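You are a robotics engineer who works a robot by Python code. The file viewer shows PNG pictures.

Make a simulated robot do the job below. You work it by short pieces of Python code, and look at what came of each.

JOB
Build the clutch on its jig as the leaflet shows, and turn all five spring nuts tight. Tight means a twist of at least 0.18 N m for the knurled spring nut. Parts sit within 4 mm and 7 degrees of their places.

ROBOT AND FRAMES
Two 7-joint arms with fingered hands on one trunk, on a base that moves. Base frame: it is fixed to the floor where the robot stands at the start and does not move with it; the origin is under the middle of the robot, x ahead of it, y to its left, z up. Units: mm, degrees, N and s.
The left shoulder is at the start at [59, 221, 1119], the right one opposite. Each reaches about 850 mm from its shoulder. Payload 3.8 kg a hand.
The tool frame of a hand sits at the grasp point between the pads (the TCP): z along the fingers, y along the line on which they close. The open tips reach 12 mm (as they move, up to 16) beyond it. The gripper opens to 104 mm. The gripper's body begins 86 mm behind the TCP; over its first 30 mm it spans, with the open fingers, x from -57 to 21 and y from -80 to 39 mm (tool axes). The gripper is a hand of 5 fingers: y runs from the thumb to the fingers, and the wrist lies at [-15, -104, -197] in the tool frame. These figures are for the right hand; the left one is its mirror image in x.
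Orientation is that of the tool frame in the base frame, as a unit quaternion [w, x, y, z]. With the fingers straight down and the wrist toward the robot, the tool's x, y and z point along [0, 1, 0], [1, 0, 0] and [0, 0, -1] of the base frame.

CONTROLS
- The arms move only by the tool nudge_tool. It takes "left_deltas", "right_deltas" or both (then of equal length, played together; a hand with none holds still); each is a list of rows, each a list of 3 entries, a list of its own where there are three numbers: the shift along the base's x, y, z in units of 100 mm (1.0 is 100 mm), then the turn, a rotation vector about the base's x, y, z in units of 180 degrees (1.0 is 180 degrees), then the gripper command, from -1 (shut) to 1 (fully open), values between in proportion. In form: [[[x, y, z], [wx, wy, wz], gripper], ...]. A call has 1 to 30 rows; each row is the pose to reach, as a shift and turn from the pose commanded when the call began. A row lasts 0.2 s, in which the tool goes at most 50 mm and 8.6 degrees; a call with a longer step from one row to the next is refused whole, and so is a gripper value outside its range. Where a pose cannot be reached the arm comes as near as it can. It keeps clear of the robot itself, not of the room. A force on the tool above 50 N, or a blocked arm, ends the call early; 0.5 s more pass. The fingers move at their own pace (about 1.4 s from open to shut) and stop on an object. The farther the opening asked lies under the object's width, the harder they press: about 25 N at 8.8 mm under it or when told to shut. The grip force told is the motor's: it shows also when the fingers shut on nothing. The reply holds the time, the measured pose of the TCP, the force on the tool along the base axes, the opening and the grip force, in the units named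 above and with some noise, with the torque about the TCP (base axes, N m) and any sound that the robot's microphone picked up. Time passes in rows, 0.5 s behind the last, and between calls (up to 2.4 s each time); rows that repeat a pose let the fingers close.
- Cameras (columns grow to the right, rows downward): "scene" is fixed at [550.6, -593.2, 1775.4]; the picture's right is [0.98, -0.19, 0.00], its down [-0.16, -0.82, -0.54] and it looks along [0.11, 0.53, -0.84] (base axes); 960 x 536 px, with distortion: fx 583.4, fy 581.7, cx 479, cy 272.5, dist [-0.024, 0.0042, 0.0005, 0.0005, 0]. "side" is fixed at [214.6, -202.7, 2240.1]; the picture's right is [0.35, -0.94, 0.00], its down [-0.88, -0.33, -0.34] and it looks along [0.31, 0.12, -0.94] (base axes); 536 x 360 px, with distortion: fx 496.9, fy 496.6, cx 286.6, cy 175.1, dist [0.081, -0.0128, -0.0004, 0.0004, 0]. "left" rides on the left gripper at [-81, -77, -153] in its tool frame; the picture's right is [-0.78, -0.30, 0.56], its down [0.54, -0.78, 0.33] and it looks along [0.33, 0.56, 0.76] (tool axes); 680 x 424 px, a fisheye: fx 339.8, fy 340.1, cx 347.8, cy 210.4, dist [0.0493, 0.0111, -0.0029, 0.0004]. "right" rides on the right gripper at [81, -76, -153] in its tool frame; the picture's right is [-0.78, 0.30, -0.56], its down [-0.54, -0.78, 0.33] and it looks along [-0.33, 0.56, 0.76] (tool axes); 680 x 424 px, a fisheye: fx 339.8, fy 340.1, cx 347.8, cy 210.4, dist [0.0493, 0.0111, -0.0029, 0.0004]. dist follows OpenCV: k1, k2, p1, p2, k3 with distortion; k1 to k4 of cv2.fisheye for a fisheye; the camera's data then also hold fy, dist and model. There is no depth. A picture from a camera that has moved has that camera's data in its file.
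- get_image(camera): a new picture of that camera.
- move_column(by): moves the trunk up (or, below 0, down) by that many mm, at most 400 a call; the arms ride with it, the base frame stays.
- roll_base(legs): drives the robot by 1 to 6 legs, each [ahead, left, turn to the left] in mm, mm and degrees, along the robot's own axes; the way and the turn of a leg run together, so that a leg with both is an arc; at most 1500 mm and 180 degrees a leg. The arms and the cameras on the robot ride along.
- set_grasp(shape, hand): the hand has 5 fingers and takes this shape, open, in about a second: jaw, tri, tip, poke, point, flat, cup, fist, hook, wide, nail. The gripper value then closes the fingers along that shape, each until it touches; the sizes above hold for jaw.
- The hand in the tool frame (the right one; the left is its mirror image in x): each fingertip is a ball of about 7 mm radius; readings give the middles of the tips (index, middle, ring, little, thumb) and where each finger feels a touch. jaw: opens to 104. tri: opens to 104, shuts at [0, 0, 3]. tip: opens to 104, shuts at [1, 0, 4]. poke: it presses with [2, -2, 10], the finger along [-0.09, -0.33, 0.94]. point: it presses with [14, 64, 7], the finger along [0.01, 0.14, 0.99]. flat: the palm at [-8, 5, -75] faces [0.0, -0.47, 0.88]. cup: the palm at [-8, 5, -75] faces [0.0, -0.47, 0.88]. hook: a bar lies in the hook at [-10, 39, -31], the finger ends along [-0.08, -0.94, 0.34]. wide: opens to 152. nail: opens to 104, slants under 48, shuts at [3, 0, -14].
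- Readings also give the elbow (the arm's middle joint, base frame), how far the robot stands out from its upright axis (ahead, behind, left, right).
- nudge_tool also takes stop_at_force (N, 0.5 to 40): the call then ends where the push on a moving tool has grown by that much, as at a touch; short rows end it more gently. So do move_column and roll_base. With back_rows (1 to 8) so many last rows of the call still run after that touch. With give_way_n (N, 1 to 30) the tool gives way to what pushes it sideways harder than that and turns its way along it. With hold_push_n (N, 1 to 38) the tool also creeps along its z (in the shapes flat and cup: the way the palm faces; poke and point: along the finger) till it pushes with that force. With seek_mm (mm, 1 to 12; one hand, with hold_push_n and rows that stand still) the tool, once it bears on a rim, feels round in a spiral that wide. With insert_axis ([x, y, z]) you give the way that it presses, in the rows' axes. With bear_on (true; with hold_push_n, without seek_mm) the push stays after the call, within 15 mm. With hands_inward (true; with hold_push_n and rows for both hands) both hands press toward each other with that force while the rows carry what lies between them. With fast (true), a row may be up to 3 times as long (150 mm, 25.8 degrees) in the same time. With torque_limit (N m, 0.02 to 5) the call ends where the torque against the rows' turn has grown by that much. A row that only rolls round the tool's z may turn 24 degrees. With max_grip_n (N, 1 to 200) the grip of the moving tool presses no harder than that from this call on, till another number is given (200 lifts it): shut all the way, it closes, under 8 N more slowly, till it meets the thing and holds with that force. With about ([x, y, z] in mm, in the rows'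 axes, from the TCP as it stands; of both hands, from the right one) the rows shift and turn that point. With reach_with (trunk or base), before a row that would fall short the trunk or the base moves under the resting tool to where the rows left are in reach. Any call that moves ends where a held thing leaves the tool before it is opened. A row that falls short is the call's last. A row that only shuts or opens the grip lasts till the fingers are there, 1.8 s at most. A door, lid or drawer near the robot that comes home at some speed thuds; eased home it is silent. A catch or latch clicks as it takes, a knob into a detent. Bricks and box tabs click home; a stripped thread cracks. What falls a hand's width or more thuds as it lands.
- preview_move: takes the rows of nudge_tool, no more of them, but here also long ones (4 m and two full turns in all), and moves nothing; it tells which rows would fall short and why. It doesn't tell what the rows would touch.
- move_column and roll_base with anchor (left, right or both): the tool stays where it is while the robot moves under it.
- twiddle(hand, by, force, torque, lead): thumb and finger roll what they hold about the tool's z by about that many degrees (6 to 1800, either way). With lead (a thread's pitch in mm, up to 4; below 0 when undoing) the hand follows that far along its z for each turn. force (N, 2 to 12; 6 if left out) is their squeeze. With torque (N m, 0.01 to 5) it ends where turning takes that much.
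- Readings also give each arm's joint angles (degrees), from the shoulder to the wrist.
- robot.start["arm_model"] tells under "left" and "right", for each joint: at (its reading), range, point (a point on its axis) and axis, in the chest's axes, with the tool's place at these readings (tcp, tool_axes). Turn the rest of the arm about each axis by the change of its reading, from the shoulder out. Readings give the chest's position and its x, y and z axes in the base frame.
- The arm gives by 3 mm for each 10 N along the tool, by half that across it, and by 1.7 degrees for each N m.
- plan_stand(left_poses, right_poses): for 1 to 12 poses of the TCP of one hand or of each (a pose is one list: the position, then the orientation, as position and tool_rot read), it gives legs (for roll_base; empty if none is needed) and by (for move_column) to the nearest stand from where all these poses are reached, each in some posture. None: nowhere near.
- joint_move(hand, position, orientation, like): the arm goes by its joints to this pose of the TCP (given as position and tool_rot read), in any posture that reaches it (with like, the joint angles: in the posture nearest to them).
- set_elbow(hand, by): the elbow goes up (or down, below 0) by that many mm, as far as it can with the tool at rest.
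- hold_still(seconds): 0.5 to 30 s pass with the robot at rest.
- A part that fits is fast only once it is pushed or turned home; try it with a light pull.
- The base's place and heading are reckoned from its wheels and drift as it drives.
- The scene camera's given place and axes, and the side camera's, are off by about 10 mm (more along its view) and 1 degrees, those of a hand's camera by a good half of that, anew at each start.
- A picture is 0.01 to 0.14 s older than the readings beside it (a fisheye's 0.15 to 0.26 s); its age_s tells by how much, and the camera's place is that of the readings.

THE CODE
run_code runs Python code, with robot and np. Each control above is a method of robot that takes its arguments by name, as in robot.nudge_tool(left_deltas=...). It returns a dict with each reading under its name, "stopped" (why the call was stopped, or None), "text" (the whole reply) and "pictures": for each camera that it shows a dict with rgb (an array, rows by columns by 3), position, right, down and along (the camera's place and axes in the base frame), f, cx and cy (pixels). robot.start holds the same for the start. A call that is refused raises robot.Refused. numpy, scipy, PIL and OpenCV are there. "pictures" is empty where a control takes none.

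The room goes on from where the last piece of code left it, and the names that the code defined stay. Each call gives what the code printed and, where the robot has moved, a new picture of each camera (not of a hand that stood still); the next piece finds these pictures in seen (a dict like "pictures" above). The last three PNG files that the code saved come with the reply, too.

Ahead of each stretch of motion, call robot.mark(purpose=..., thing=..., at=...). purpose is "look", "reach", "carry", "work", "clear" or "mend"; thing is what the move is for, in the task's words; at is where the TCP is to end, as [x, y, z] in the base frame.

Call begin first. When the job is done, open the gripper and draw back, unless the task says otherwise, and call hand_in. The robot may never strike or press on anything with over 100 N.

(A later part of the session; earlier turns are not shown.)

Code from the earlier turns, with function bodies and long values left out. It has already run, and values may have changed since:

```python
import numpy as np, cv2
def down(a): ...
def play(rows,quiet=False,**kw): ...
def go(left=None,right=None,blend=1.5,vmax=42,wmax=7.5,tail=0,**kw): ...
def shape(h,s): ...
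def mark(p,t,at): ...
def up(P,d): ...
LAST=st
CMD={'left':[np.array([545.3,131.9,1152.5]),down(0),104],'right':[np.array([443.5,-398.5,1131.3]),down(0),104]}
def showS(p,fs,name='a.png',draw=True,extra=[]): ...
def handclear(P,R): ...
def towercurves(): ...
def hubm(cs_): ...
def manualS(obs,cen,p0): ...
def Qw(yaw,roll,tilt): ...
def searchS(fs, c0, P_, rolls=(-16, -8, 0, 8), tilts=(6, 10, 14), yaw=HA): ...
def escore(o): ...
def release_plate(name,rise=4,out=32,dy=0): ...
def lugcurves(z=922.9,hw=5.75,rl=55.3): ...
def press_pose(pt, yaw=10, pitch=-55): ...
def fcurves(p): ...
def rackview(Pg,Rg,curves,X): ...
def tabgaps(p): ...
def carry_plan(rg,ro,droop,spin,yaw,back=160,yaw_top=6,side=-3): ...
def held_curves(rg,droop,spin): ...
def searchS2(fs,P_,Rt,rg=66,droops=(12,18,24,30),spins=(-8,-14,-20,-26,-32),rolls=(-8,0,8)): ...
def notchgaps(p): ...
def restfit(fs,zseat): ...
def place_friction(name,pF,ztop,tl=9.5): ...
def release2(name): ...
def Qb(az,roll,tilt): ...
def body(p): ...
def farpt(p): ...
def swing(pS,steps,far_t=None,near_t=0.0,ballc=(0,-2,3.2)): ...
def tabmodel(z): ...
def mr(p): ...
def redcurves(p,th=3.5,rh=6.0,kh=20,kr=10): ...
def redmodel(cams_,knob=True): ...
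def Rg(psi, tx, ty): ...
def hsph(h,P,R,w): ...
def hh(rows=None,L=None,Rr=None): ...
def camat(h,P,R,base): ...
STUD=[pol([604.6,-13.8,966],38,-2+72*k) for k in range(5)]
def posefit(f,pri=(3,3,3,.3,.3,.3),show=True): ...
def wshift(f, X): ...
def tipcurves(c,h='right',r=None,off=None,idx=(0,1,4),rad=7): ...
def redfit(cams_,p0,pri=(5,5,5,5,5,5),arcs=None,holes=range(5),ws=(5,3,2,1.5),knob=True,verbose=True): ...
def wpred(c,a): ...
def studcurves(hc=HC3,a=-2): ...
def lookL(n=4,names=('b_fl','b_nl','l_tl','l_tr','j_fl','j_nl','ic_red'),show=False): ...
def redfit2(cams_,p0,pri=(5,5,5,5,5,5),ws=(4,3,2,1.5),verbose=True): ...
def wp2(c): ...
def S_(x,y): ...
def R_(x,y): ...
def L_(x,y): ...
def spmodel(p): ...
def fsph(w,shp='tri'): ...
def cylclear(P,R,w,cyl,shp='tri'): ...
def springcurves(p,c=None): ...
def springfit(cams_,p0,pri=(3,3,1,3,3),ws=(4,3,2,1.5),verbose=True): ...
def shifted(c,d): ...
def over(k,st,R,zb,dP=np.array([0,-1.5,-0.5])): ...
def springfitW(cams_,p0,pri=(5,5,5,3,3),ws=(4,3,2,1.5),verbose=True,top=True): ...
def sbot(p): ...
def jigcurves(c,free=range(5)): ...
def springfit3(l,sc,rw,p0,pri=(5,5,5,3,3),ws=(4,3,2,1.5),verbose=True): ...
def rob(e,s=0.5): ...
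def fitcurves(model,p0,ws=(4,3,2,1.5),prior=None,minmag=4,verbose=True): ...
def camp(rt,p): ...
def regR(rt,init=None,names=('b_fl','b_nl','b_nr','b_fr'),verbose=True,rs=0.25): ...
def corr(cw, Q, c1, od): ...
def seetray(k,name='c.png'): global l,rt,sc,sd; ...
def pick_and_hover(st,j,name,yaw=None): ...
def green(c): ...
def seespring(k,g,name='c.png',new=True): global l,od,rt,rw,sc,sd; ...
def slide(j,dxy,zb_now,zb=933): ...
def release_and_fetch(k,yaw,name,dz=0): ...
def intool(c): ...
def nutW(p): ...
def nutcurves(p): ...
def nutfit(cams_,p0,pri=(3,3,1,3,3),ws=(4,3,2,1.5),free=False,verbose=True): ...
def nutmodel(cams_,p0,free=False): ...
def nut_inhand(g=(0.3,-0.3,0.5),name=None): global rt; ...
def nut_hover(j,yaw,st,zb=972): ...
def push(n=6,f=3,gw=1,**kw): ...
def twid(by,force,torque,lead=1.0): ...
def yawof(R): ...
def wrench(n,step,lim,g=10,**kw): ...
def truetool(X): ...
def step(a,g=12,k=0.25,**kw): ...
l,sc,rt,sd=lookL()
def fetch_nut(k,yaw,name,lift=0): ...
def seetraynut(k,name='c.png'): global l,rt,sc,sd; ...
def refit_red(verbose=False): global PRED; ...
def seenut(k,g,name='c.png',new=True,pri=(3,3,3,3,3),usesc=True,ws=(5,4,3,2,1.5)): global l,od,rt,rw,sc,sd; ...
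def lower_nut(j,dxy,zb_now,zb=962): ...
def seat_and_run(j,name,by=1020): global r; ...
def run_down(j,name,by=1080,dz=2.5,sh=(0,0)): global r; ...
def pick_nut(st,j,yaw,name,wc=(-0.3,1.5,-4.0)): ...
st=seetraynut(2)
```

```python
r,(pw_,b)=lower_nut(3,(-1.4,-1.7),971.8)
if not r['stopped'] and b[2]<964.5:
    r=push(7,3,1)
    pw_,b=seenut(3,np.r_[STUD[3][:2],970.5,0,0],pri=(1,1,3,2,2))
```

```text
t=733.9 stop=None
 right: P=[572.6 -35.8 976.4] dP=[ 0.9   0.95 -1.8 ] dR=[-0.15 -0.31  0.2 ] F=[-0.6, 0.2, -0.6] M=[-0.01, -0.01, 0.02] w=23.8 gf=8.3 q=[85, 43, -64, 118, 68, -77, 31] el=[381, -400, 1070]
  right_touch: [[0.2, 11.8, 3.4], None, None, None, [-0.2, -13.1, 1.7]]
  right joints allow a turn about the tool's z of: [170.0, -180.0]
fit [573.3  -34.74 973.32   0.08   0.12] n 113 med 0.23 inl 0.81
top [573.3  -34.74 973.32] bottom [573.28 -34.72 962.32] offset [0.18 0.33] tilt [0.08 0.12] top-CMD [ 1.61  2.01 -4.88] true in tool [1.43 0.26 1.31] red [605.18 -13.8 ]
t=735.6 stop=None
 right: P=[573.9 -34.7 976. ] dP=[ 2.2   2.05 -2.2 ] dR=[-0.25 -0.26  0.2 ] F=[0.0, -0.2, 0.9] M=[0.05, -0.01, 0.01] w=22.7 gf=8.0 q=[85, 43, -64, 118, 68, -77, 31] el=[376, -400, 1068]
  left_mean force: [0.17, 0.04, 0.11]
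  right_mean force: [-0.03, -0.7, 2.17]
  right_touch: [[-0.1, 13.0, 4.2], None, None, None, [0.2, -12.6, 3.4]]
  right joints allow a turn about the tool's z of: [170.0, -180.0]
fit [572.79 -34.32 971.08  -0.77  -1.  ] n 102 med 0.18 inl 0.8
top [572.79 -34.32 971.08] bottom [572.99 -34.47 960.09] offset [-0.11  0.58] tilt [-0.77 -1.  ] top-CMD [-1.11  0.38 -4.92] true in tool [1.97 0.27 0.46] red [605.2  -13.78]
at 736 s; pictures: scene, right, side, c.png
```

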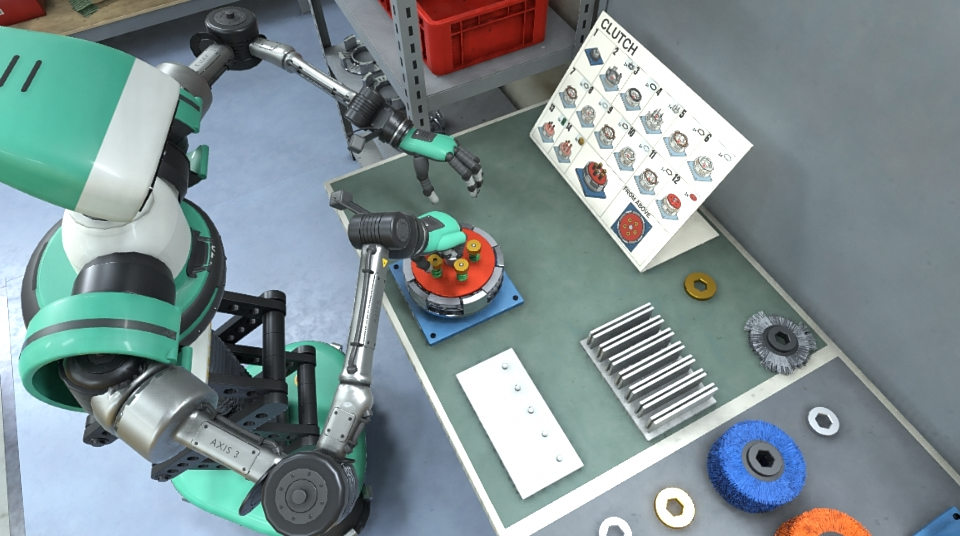

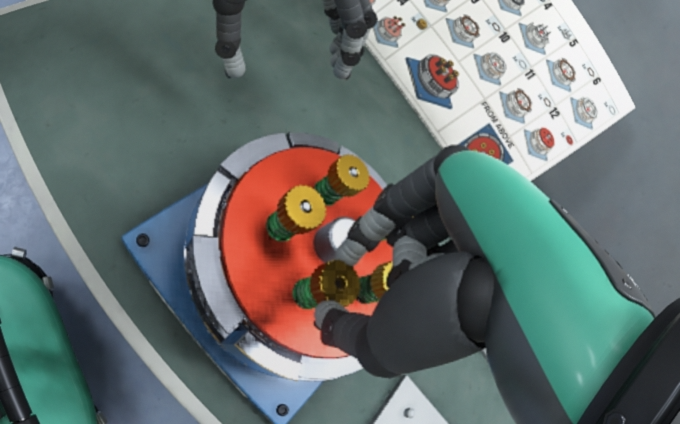

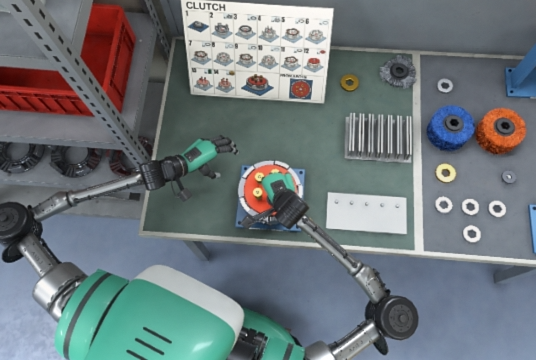

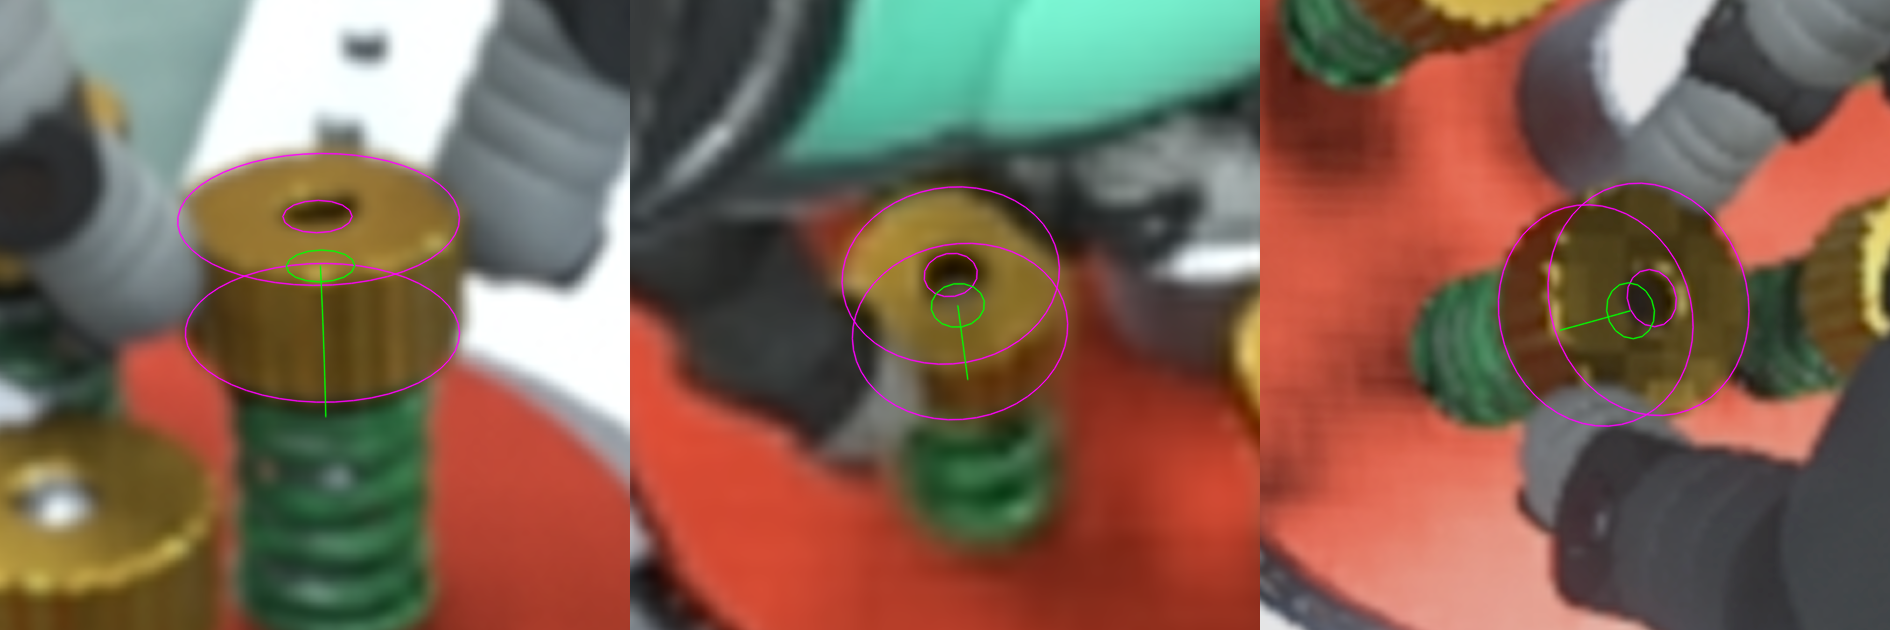

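```python
o=run_down(3,'fifth spring nut',by=1080,dz=2.0,sh=(0,-0.3))
```

```text
t=737.3 stop=None
 right: P=[572.4 -35.9 972.9] dP=[-1.27 -1.01 -1.1 ] dR=[0. 0. 0.] F=[0.8, -0.2, -0.5] M=[0.0, 0.01, 0.0] w=32.7 gf=0.0 q=[84, 43, -64, 118, 68, -77, 31] el=[376, -402, 1068]
  right joints allow a turn about the tool's z of: [170.0, -180.0]
t=791.1 stop=it turns too hard, or the strokes slip, at about 0.10 N m
 right: P=[573.2 -35.7 969.8] dP=[-0.47 -0.81 -4.2 ] dR=[ 0.1  -0.05 -0.36] F=[-0.6, -0.3, -0.4] M=[0.0, 0.0, 0.0] w=30.7 gf=0.0 q=[84, 43, -64, 118, 67, -76, 31] el=[377, -400, 1066]
  left_mean force: [-0.12, 0.08, 0.09]
  right_mean force: [0.32, -0.04, -0.1]
  fingers rolled: 1072.0
  strokes: 26
[[7.7, 19.6, 4.3], [-8.2, -2.7, -50.7], [-25.1, -5.6, -58.9], [-36.7, -7.2, -64.6], [-8.2, -20.2, 3.3]]
fit [572.28 -33.92 967.25  -0.11  -0.09] n 114 med 0.27 inl 0.81
top [572.28 -33.92 967.25] bottom [572.3  -33.94 956.25] offset [-0.8  1.1] tilt [-0.11 -0.09] top-CMD [-0.92  1.78 -2.55] true in tool [ 3.35  0.86 -1.85] red [605.14 -13.83]
at 791 s; pictures: scene, right, side, c.png
```

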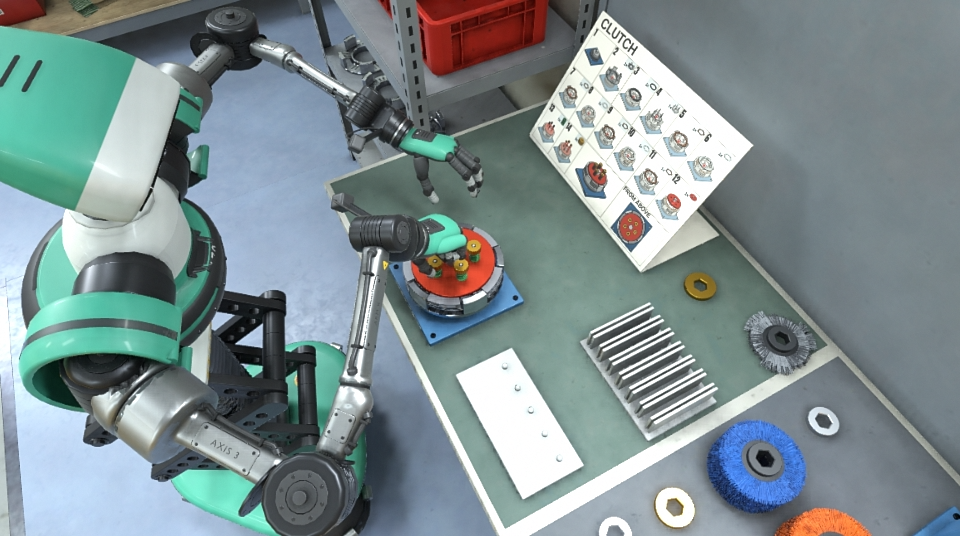

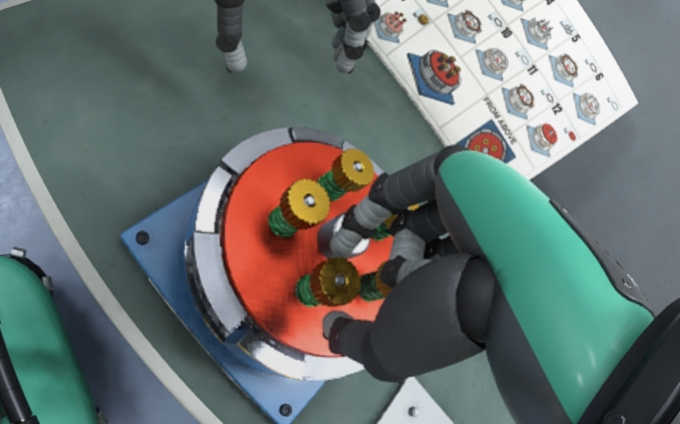

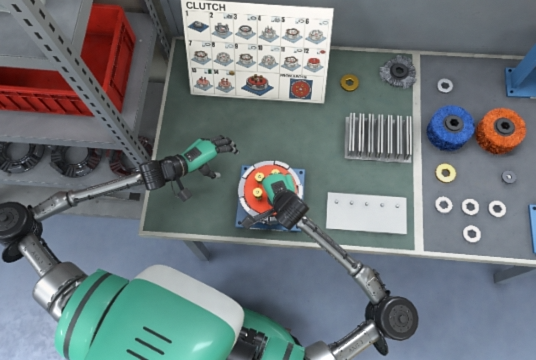

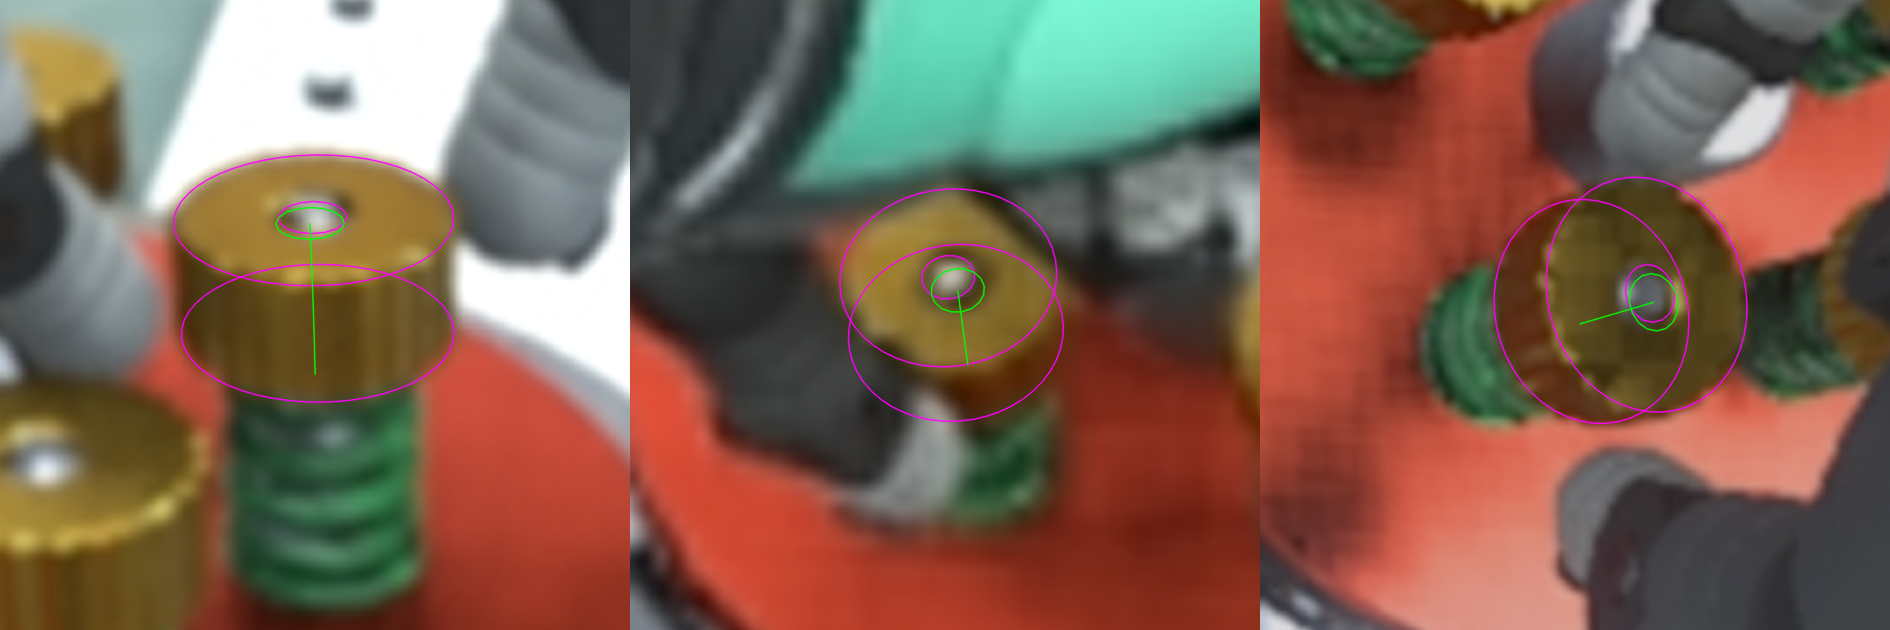

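```python
NTOP=[np.r_[s[:2],967.3] for s in STUD]
for k in range(5):
    cyl=[(NTOP[j],12.4) for j in range(5) if j!=k]+[(np.array([605,-13.9,951.2]),13.4)]
    ys=range(-60,140,10)
    print(k,'open  ',' '.join(f'{y}:{cylclear(up(NTOP[k],-1),down(y),31,cyl):.0f}' for y in ys))
    print(k,'closed',' '.join(f'{y}:{cylclear(up(NTOP[k],-1)-down(y)[:,1],down(y),21,cyl):.0f}' for y in ys))
```

```text
0 open   -60:0 -50:0 -40:2 -30:4 -20:2 -10:2 0:2 10:2 20:3 30:3 40:1 50:0 60:0 70:2 80:2 90:-2 100:-5 110:-5 120:-3 130:-4
0 closed -60:3 -50:3 -40:4 -30:6 -20:4 -10:3 0:2 10:3 20:4 30:6 40:4 50:3 60:3 70:5 80:4 90:1 100:-0 110:0 120:2 130:1
1 open   -60:-3 -50:-4 -40:-5 -30:-4 -20:-1 -10:3 0:2 10:0 20:0 30:1 40:4 50:3 60:2 70:2 80:2 90:3 100:4 110:1 120:0 130:0
1 closed -60:2 -50:1 -40:-0 -30:-0 -20:2 -10:4 0:4 10:3 20:3 30:4 40:6 50:4 60:3 70:3 80:3 90:4 100:6 110:4 120:3 130:3
2 open   -60:-3 -50:1 -40:5 -30:3 -20:-1 -10:-4 0:-5 10:-4 20:-3 30:-5 40:-5 50:-2 60:2 70:2 80:0 90:0 100:1 110:3 120:3 130:2
2 closed -60:1 -50:3 -40:7 -30:4 -20:2 -10:-0 0:-0 10:1 20:2 30:0 40:-0 50:1 60:4 70:5 80:3 90:3 100:4 110:6 120:5 130:3
3 open   -60:0 -50:-3 -40:-5 -30:-5 -20:-2 -10:-5 0:-5 10:-3 20:0 30:4 40:4 50:-0 60:-4 70:-5 80:-4 90:-3 100:-5 110:-5 120:-3 130:1
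3 closed -60:3 -50:0 -40:-0 -30:1 -20:3 -10:1 0:-0 10:0 20:3 30:6 40:5 50:2 60:0 70:-0 80:1 90:3 100:0 110:-0 120:1 130:3
4 open   -60:2 -50:4 -40:3 -30:1 -20:0 -10:1 0:3 10:1 20:-3 30:-5 40:-5 50:-3 60:-4 70:-5 80:-4 90:-0 100:4 110:4 120:0 130:-3
4 closed -60:3 -50:5 -40:5 -30:4 -20:3 -10:4 0:5 10:3 20:1 30:-0 40:0 50:3 60:1 70:-0 80:0 90:2 100:5 110:6 120:3 130:0
at 791 s; pictures: none, as the robot has not moved
```

```python
import inspect
from PIL import Image
pw,b=seenut(3,np.r_[NTOP[3],0,0])
Image.fromarray(l['rgb'] if isinstance(l,dict) else l.rgb).resize((1360,848)).save('l.png')
Image.fromarray(rt['rgb']).resize((1360,848)).save('r.png')
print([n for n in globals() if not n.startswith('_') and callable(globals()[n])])
```

```text
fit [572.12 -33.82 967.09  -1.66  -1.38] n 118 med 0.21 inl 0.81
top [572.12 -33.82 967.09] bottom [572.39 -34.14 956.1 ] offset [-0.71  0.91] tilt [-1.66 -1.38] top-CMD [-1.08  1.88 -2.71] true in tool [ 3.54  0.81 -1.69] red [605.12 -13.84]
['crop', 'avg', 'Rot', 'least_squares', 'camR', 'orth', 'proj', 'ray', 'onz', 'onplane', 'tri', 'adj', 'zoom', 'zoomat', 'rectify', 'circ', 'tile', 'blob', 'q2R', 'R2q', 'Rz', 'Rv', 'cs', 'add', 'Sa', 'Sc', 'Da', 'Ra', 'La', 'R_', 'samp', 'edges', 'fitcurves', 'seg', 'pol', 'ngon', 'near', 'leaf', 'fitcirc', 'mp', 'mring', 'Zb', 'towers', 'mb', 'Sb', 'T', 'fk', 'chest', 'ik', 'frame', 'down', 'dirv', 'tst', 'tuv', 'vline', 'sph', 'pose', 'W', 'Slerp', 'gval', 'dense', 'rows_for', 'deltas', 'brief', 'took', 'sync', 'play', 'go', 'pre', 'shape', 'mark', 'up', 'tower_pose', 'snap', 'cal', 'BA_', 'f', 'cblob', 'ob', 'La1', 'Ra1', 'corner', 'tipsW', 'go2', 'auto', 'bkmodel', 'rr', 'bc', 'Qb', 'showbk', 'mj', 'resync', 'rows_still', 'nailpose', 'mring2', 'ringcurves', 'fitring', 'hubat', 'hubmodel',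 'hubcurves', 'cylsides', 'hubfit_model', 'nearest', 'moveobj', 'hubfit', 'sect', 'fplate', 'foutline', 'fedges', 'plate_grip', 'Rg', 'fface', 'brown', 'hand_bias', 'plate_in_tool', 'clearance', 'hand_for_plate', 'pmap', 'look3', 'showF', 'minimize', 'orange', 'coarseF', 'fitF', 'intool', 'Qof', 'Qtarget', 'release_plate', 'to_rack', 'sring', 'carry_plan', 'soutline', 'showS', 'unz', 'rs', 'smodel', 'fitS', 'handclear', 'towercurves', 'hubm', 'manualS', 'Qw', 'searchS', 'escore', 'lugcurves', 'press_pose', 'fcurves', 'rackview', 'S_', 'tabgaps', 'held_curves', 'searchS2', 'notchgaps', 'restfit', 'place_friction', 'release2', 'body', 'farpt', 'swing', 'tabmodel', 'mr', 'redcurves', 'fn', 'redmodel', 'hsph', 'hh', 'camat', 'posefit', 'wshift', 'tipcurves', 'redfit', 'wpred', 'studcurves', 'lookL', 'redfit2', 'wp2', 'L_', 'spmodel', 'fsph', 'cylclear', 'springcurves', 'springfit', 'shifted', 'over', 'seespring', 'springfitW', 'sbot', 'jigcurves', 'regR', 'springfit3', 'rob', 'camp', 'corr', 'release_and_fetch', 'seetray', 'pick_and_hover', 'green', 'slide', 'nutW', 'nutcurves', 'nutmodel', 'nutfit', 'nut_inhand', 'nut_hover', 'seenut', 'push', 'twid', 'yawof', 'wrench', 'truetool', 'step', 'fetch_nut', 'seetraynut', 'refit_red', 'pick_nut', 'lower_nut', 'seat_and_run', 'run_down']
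at 791 s; pictures: c.png, l.png, r.png
```

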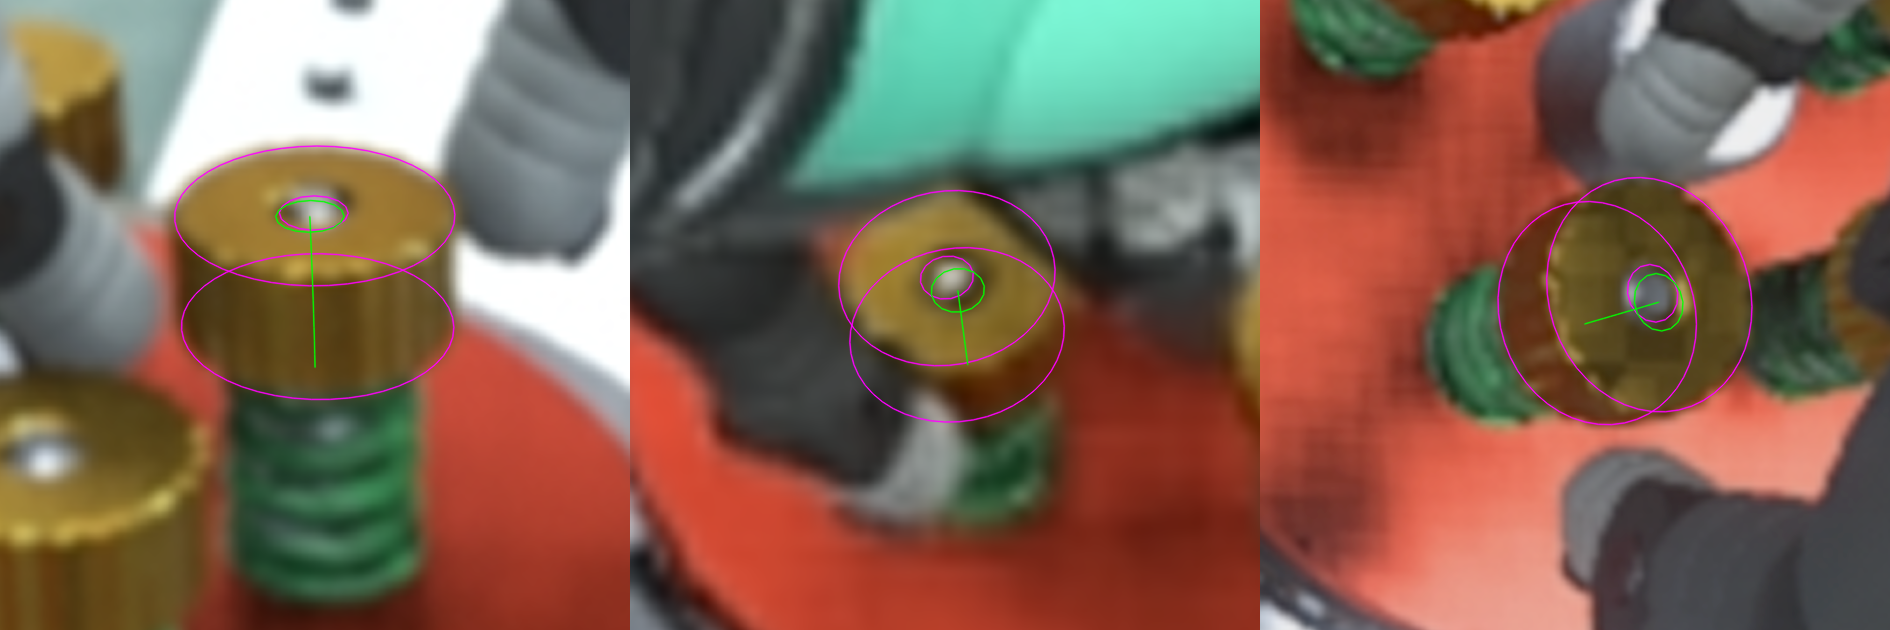

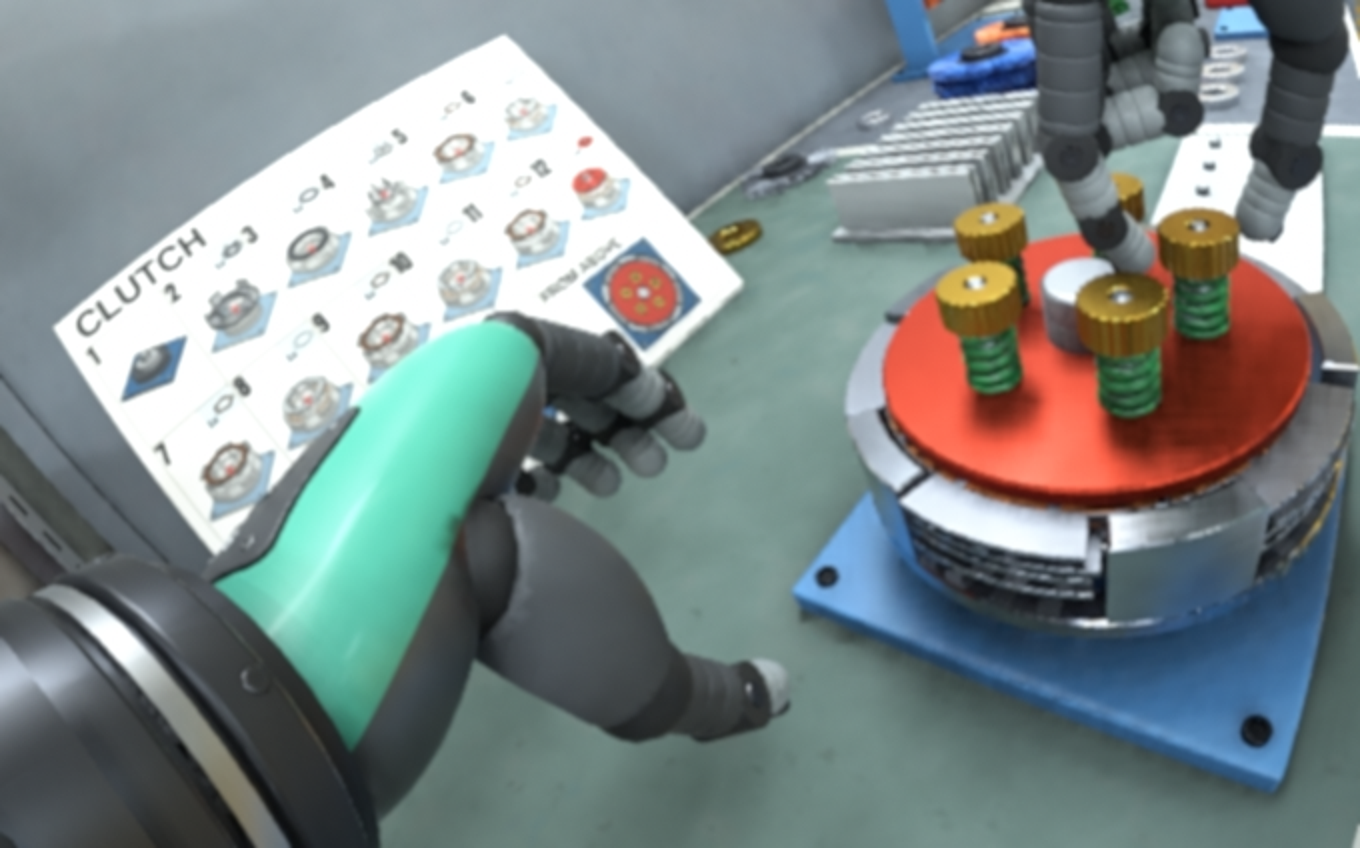

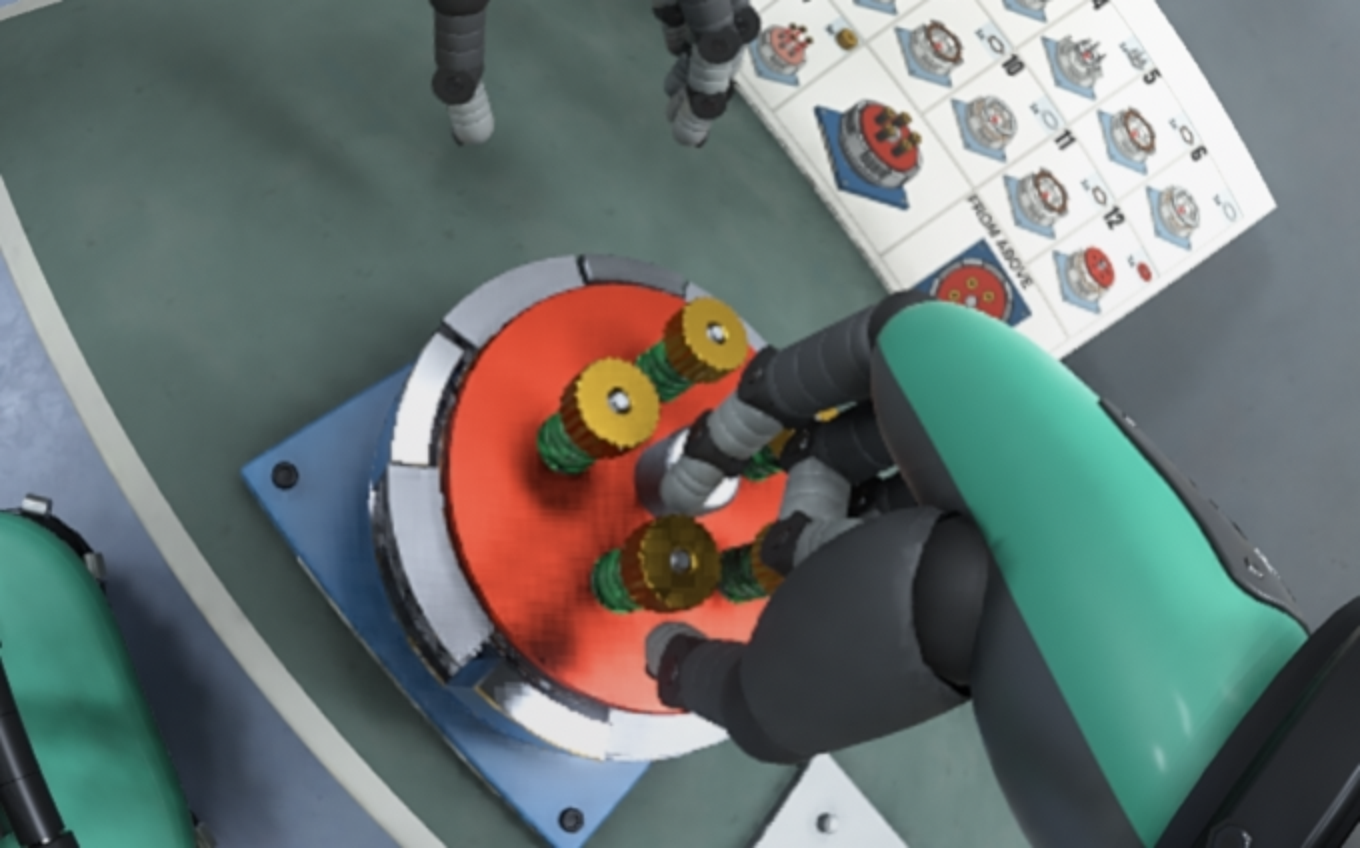

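```python
P0,R0=CMD['right'][:2]
Pn=np.array([572.5,-35.3,996.0])
mark('reach','spring nut to be turned tight',[572.5,-35.3,970])
r=go(right=[(Pn,down(38),31,30)])
r=shape('right','tri')
print(LAST['right_fingertips'],LAST['right_width'],CMD['right'])
print(fsph(31,'tri').round(1))
```

```text
t=792.2 stop=None
 right: P=[571.4 -34.8 995.5] dP=[-1.1  0.5 -0.5] dR=[-0.05 -0.1   0.15] F=[0.1, -0.7, 0.1] M=[-0.04, 0.01, -0.01] w=33.7 gf=0.0 q=[87, 42, -62, 118, 69, -80, 33] el=[381, -394, 1077]
  right joints allow a turn about the tool's z of: [170.0, -180.0]
[[7.5, 58.7, 3.3], [-10.8, 52.0, 3.7], [-24.9, -6.5, -55.7], [-36.5, -9.1, -62.3], [0.5, -57.9, 2.3]] 95.0 [array([572.5, -35.3, 996. ]), array([[-0.62,  0.79,  0.  ],
       [ 0.79,  0.62, -0.  ],
       [-0.  ,  0.  , -1.  ]]), 104]
[[  9.   22.5   4.    7.3]
 [  9.   29.5  -3.    7.7]
 [  9.   35.5 -11.    8. ]
 [  9.   46.5 -22.    8.5]
 [  9.   55.5 -33.    9. ]
 [ -9.   22.5   4.    7.3]
 [ -9.   29.5  -3.    7.7]
 [ -9.   35.5 -11.    8. ]
 [ -9.   46.5 -22.    8.5]
 [ -9.   55.5 -33.    9. ]
 [  0.  -23.    2.7   8. ]
 [  0.  -26.5  10.    3. ]
 [  0.  -26.5  -8.    9. ]
 [  0.  -32.5 -22.   11. ]]
at 793 s; pictures: scene, right, side
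```

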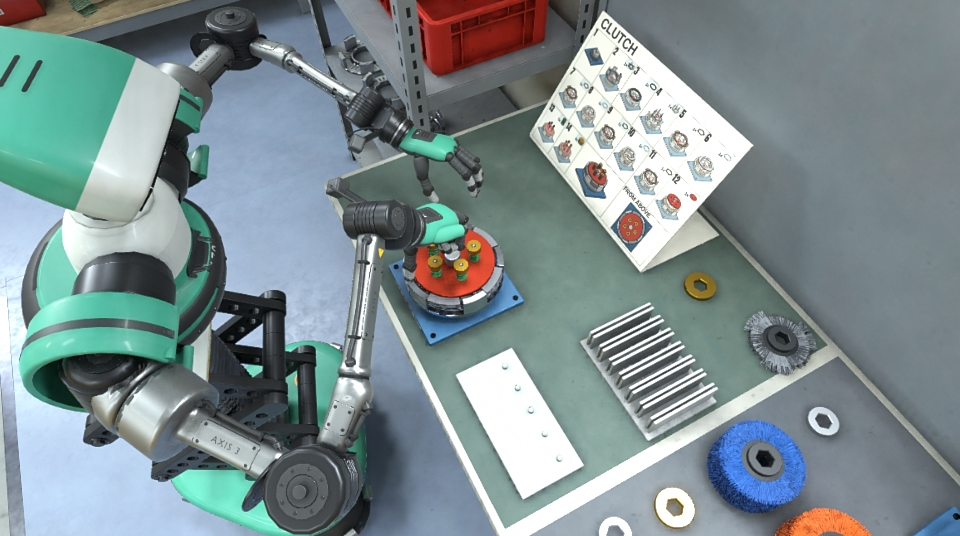

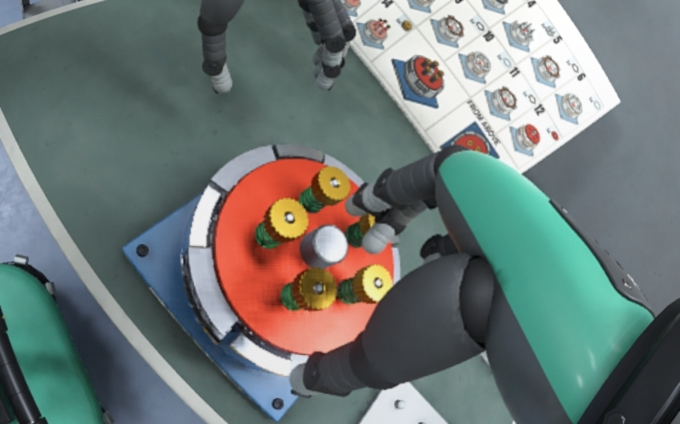

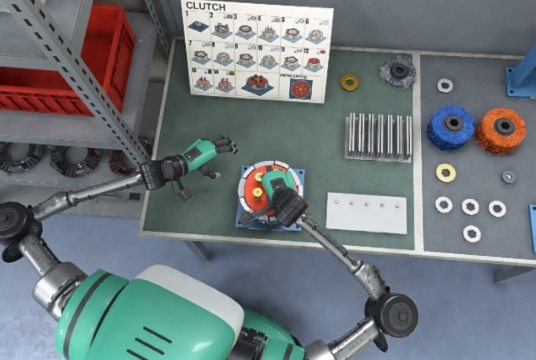

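```python
P1=np.array([572.8,-35.3,987.0])
n=7
rows=[(CMD['right'][0]+(P1-CMD['right'][0])*min(1,(i+1)/n),down(38),30) for i in range(n)]
r=play({'right':rows})
print(r['right_fingertips'],r['right_width'])
pw,b=seenut(3,np.r_[NTOP[3],0,0])
```

```text
t=797.0 stop=None
 right: P=[572.  -35.7 986.3] dP=[-0.8 -0.4 -0.7] dR=[0.   0.   0.15] F=[-0.7, 0.4, 0.8] M=[0.01, 0.0, -0.01] w=30.3 gf=0.1 q=[86, 42, -63, 118, 68, -79, 33] el=[378, -398, 1074]
  right joints allow a turn about the tool's z of: [170.0, -180.0]
[[8.4, 20.2, 4.2], [-9.2, 23.6, 4.0], [-25.4, -7.1, -55.5], [-36.5, -9.1, -62.3], [0.2, -22.0, 3.0]] 30.3
fit [572.8  -34.3  967.05  -0.56  -0.2 ] n 125 med 0.19 inl 0.86
top [572.8  -34.3  967.05] bottom [572.84 -34.41 956.05] offset [-0.26  0.64] tilt [-0.56 -0.2 ] top-CMD [  0.     1.   -19.95] true in tool [ 1.49  1.93 17.76] red [605.08 -13.8 ]
at 797 s; pictures: scene, right, side, c.png
```

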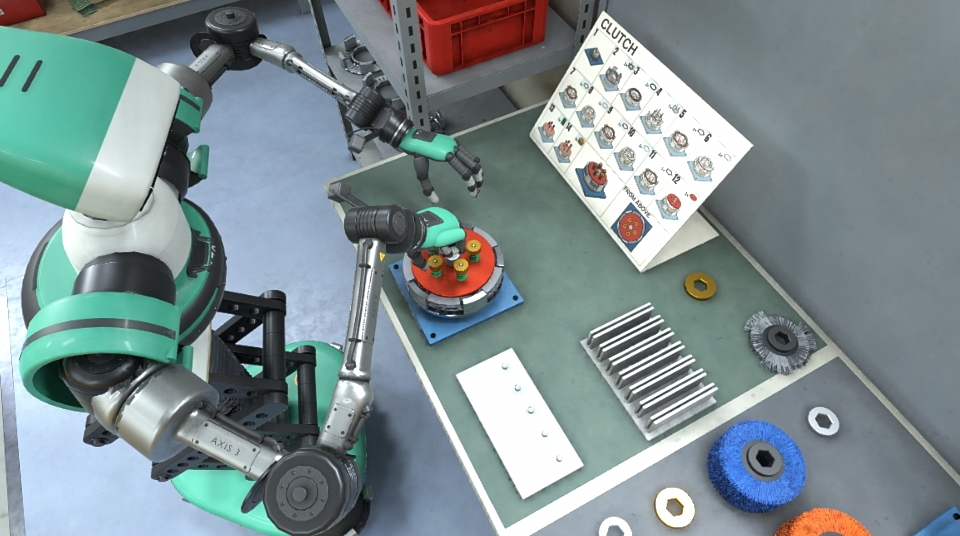

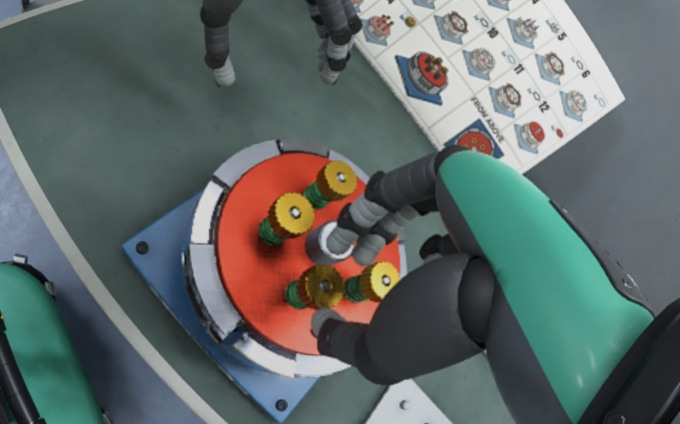

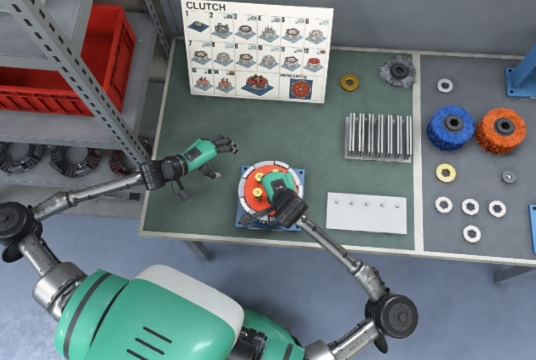

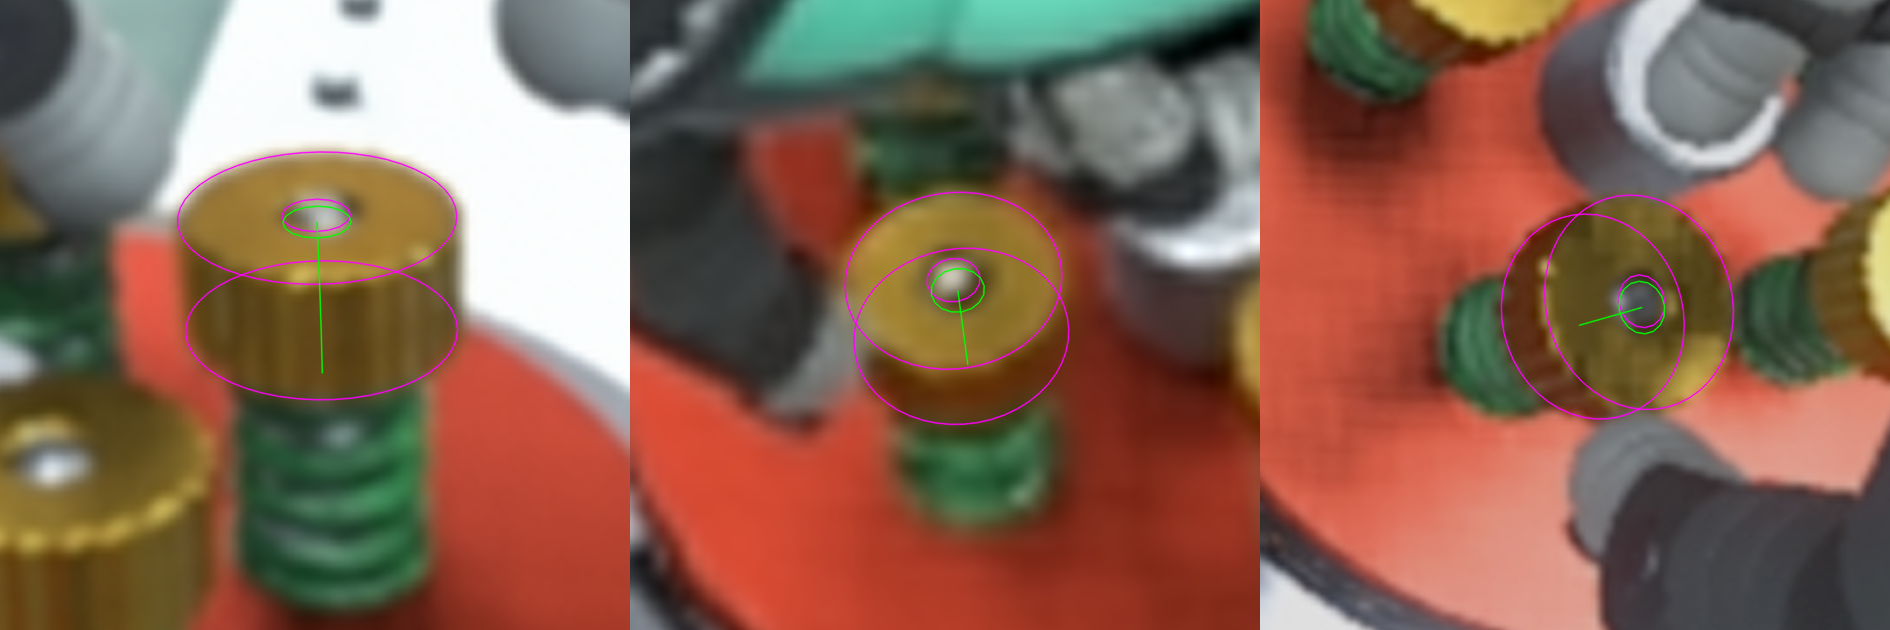

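```python
P2=np.array([572.5,-34.7,969.2])
P0=CMD['right'][0]
rows=[(P0+(P2-P0)*np.array([min(1,s*2.5),min(1,s*2.5),s]),down(38),30) for s in np.linspace(0,1,5)[1:]]
r=play({'right':rows},stop_at_force=4)
print(r['right_fingertips'],r['right_width'],r.get('right_touch'))
pw,b=seenut(3,np.r_[NTOP[3],0,0],usesc=False)
```

```text
t=798.2 stop=None
 right: P=[571.7 -35.3 968.2] dP=[-0.8 -0.6 -1. ] dR=[-0.1   0.05  0.15] F=[0.1, -0.1, -0.3] M=[-0.01, 0.03, 0.01] w=30.5 gf=0.0 q=[84, 43, -64, 119, 66, -78, 33] el=[378, -398, 1064]
  right joints allow a turn about the tool's z of: [170.0, -190.0]
[[8.8, 21.8, 4.0], [-9.1, 21.3, 4.0], [-24.9, -6.5, -55.1], [-36.5, -9.1, -62.3], [-0.5, -24.4, 2.5]] 30.5 None
fit [572.38 -34.02 967.04  -0.95  -0.79] n 74 med 0.2 inl 0.92
top [572.38 -34.02 967.04] bottom [572.53 -34.2  956.04] offset [-0.56  0.85] tilt [-0.95 -0.79] top-CMD [-0.12  0.68 -2.16] true in tool [ 0.19  0.79 -0.04] red [605.09 -13.8 ]
at 798 s; pictures: scene, right, side, c.png
```

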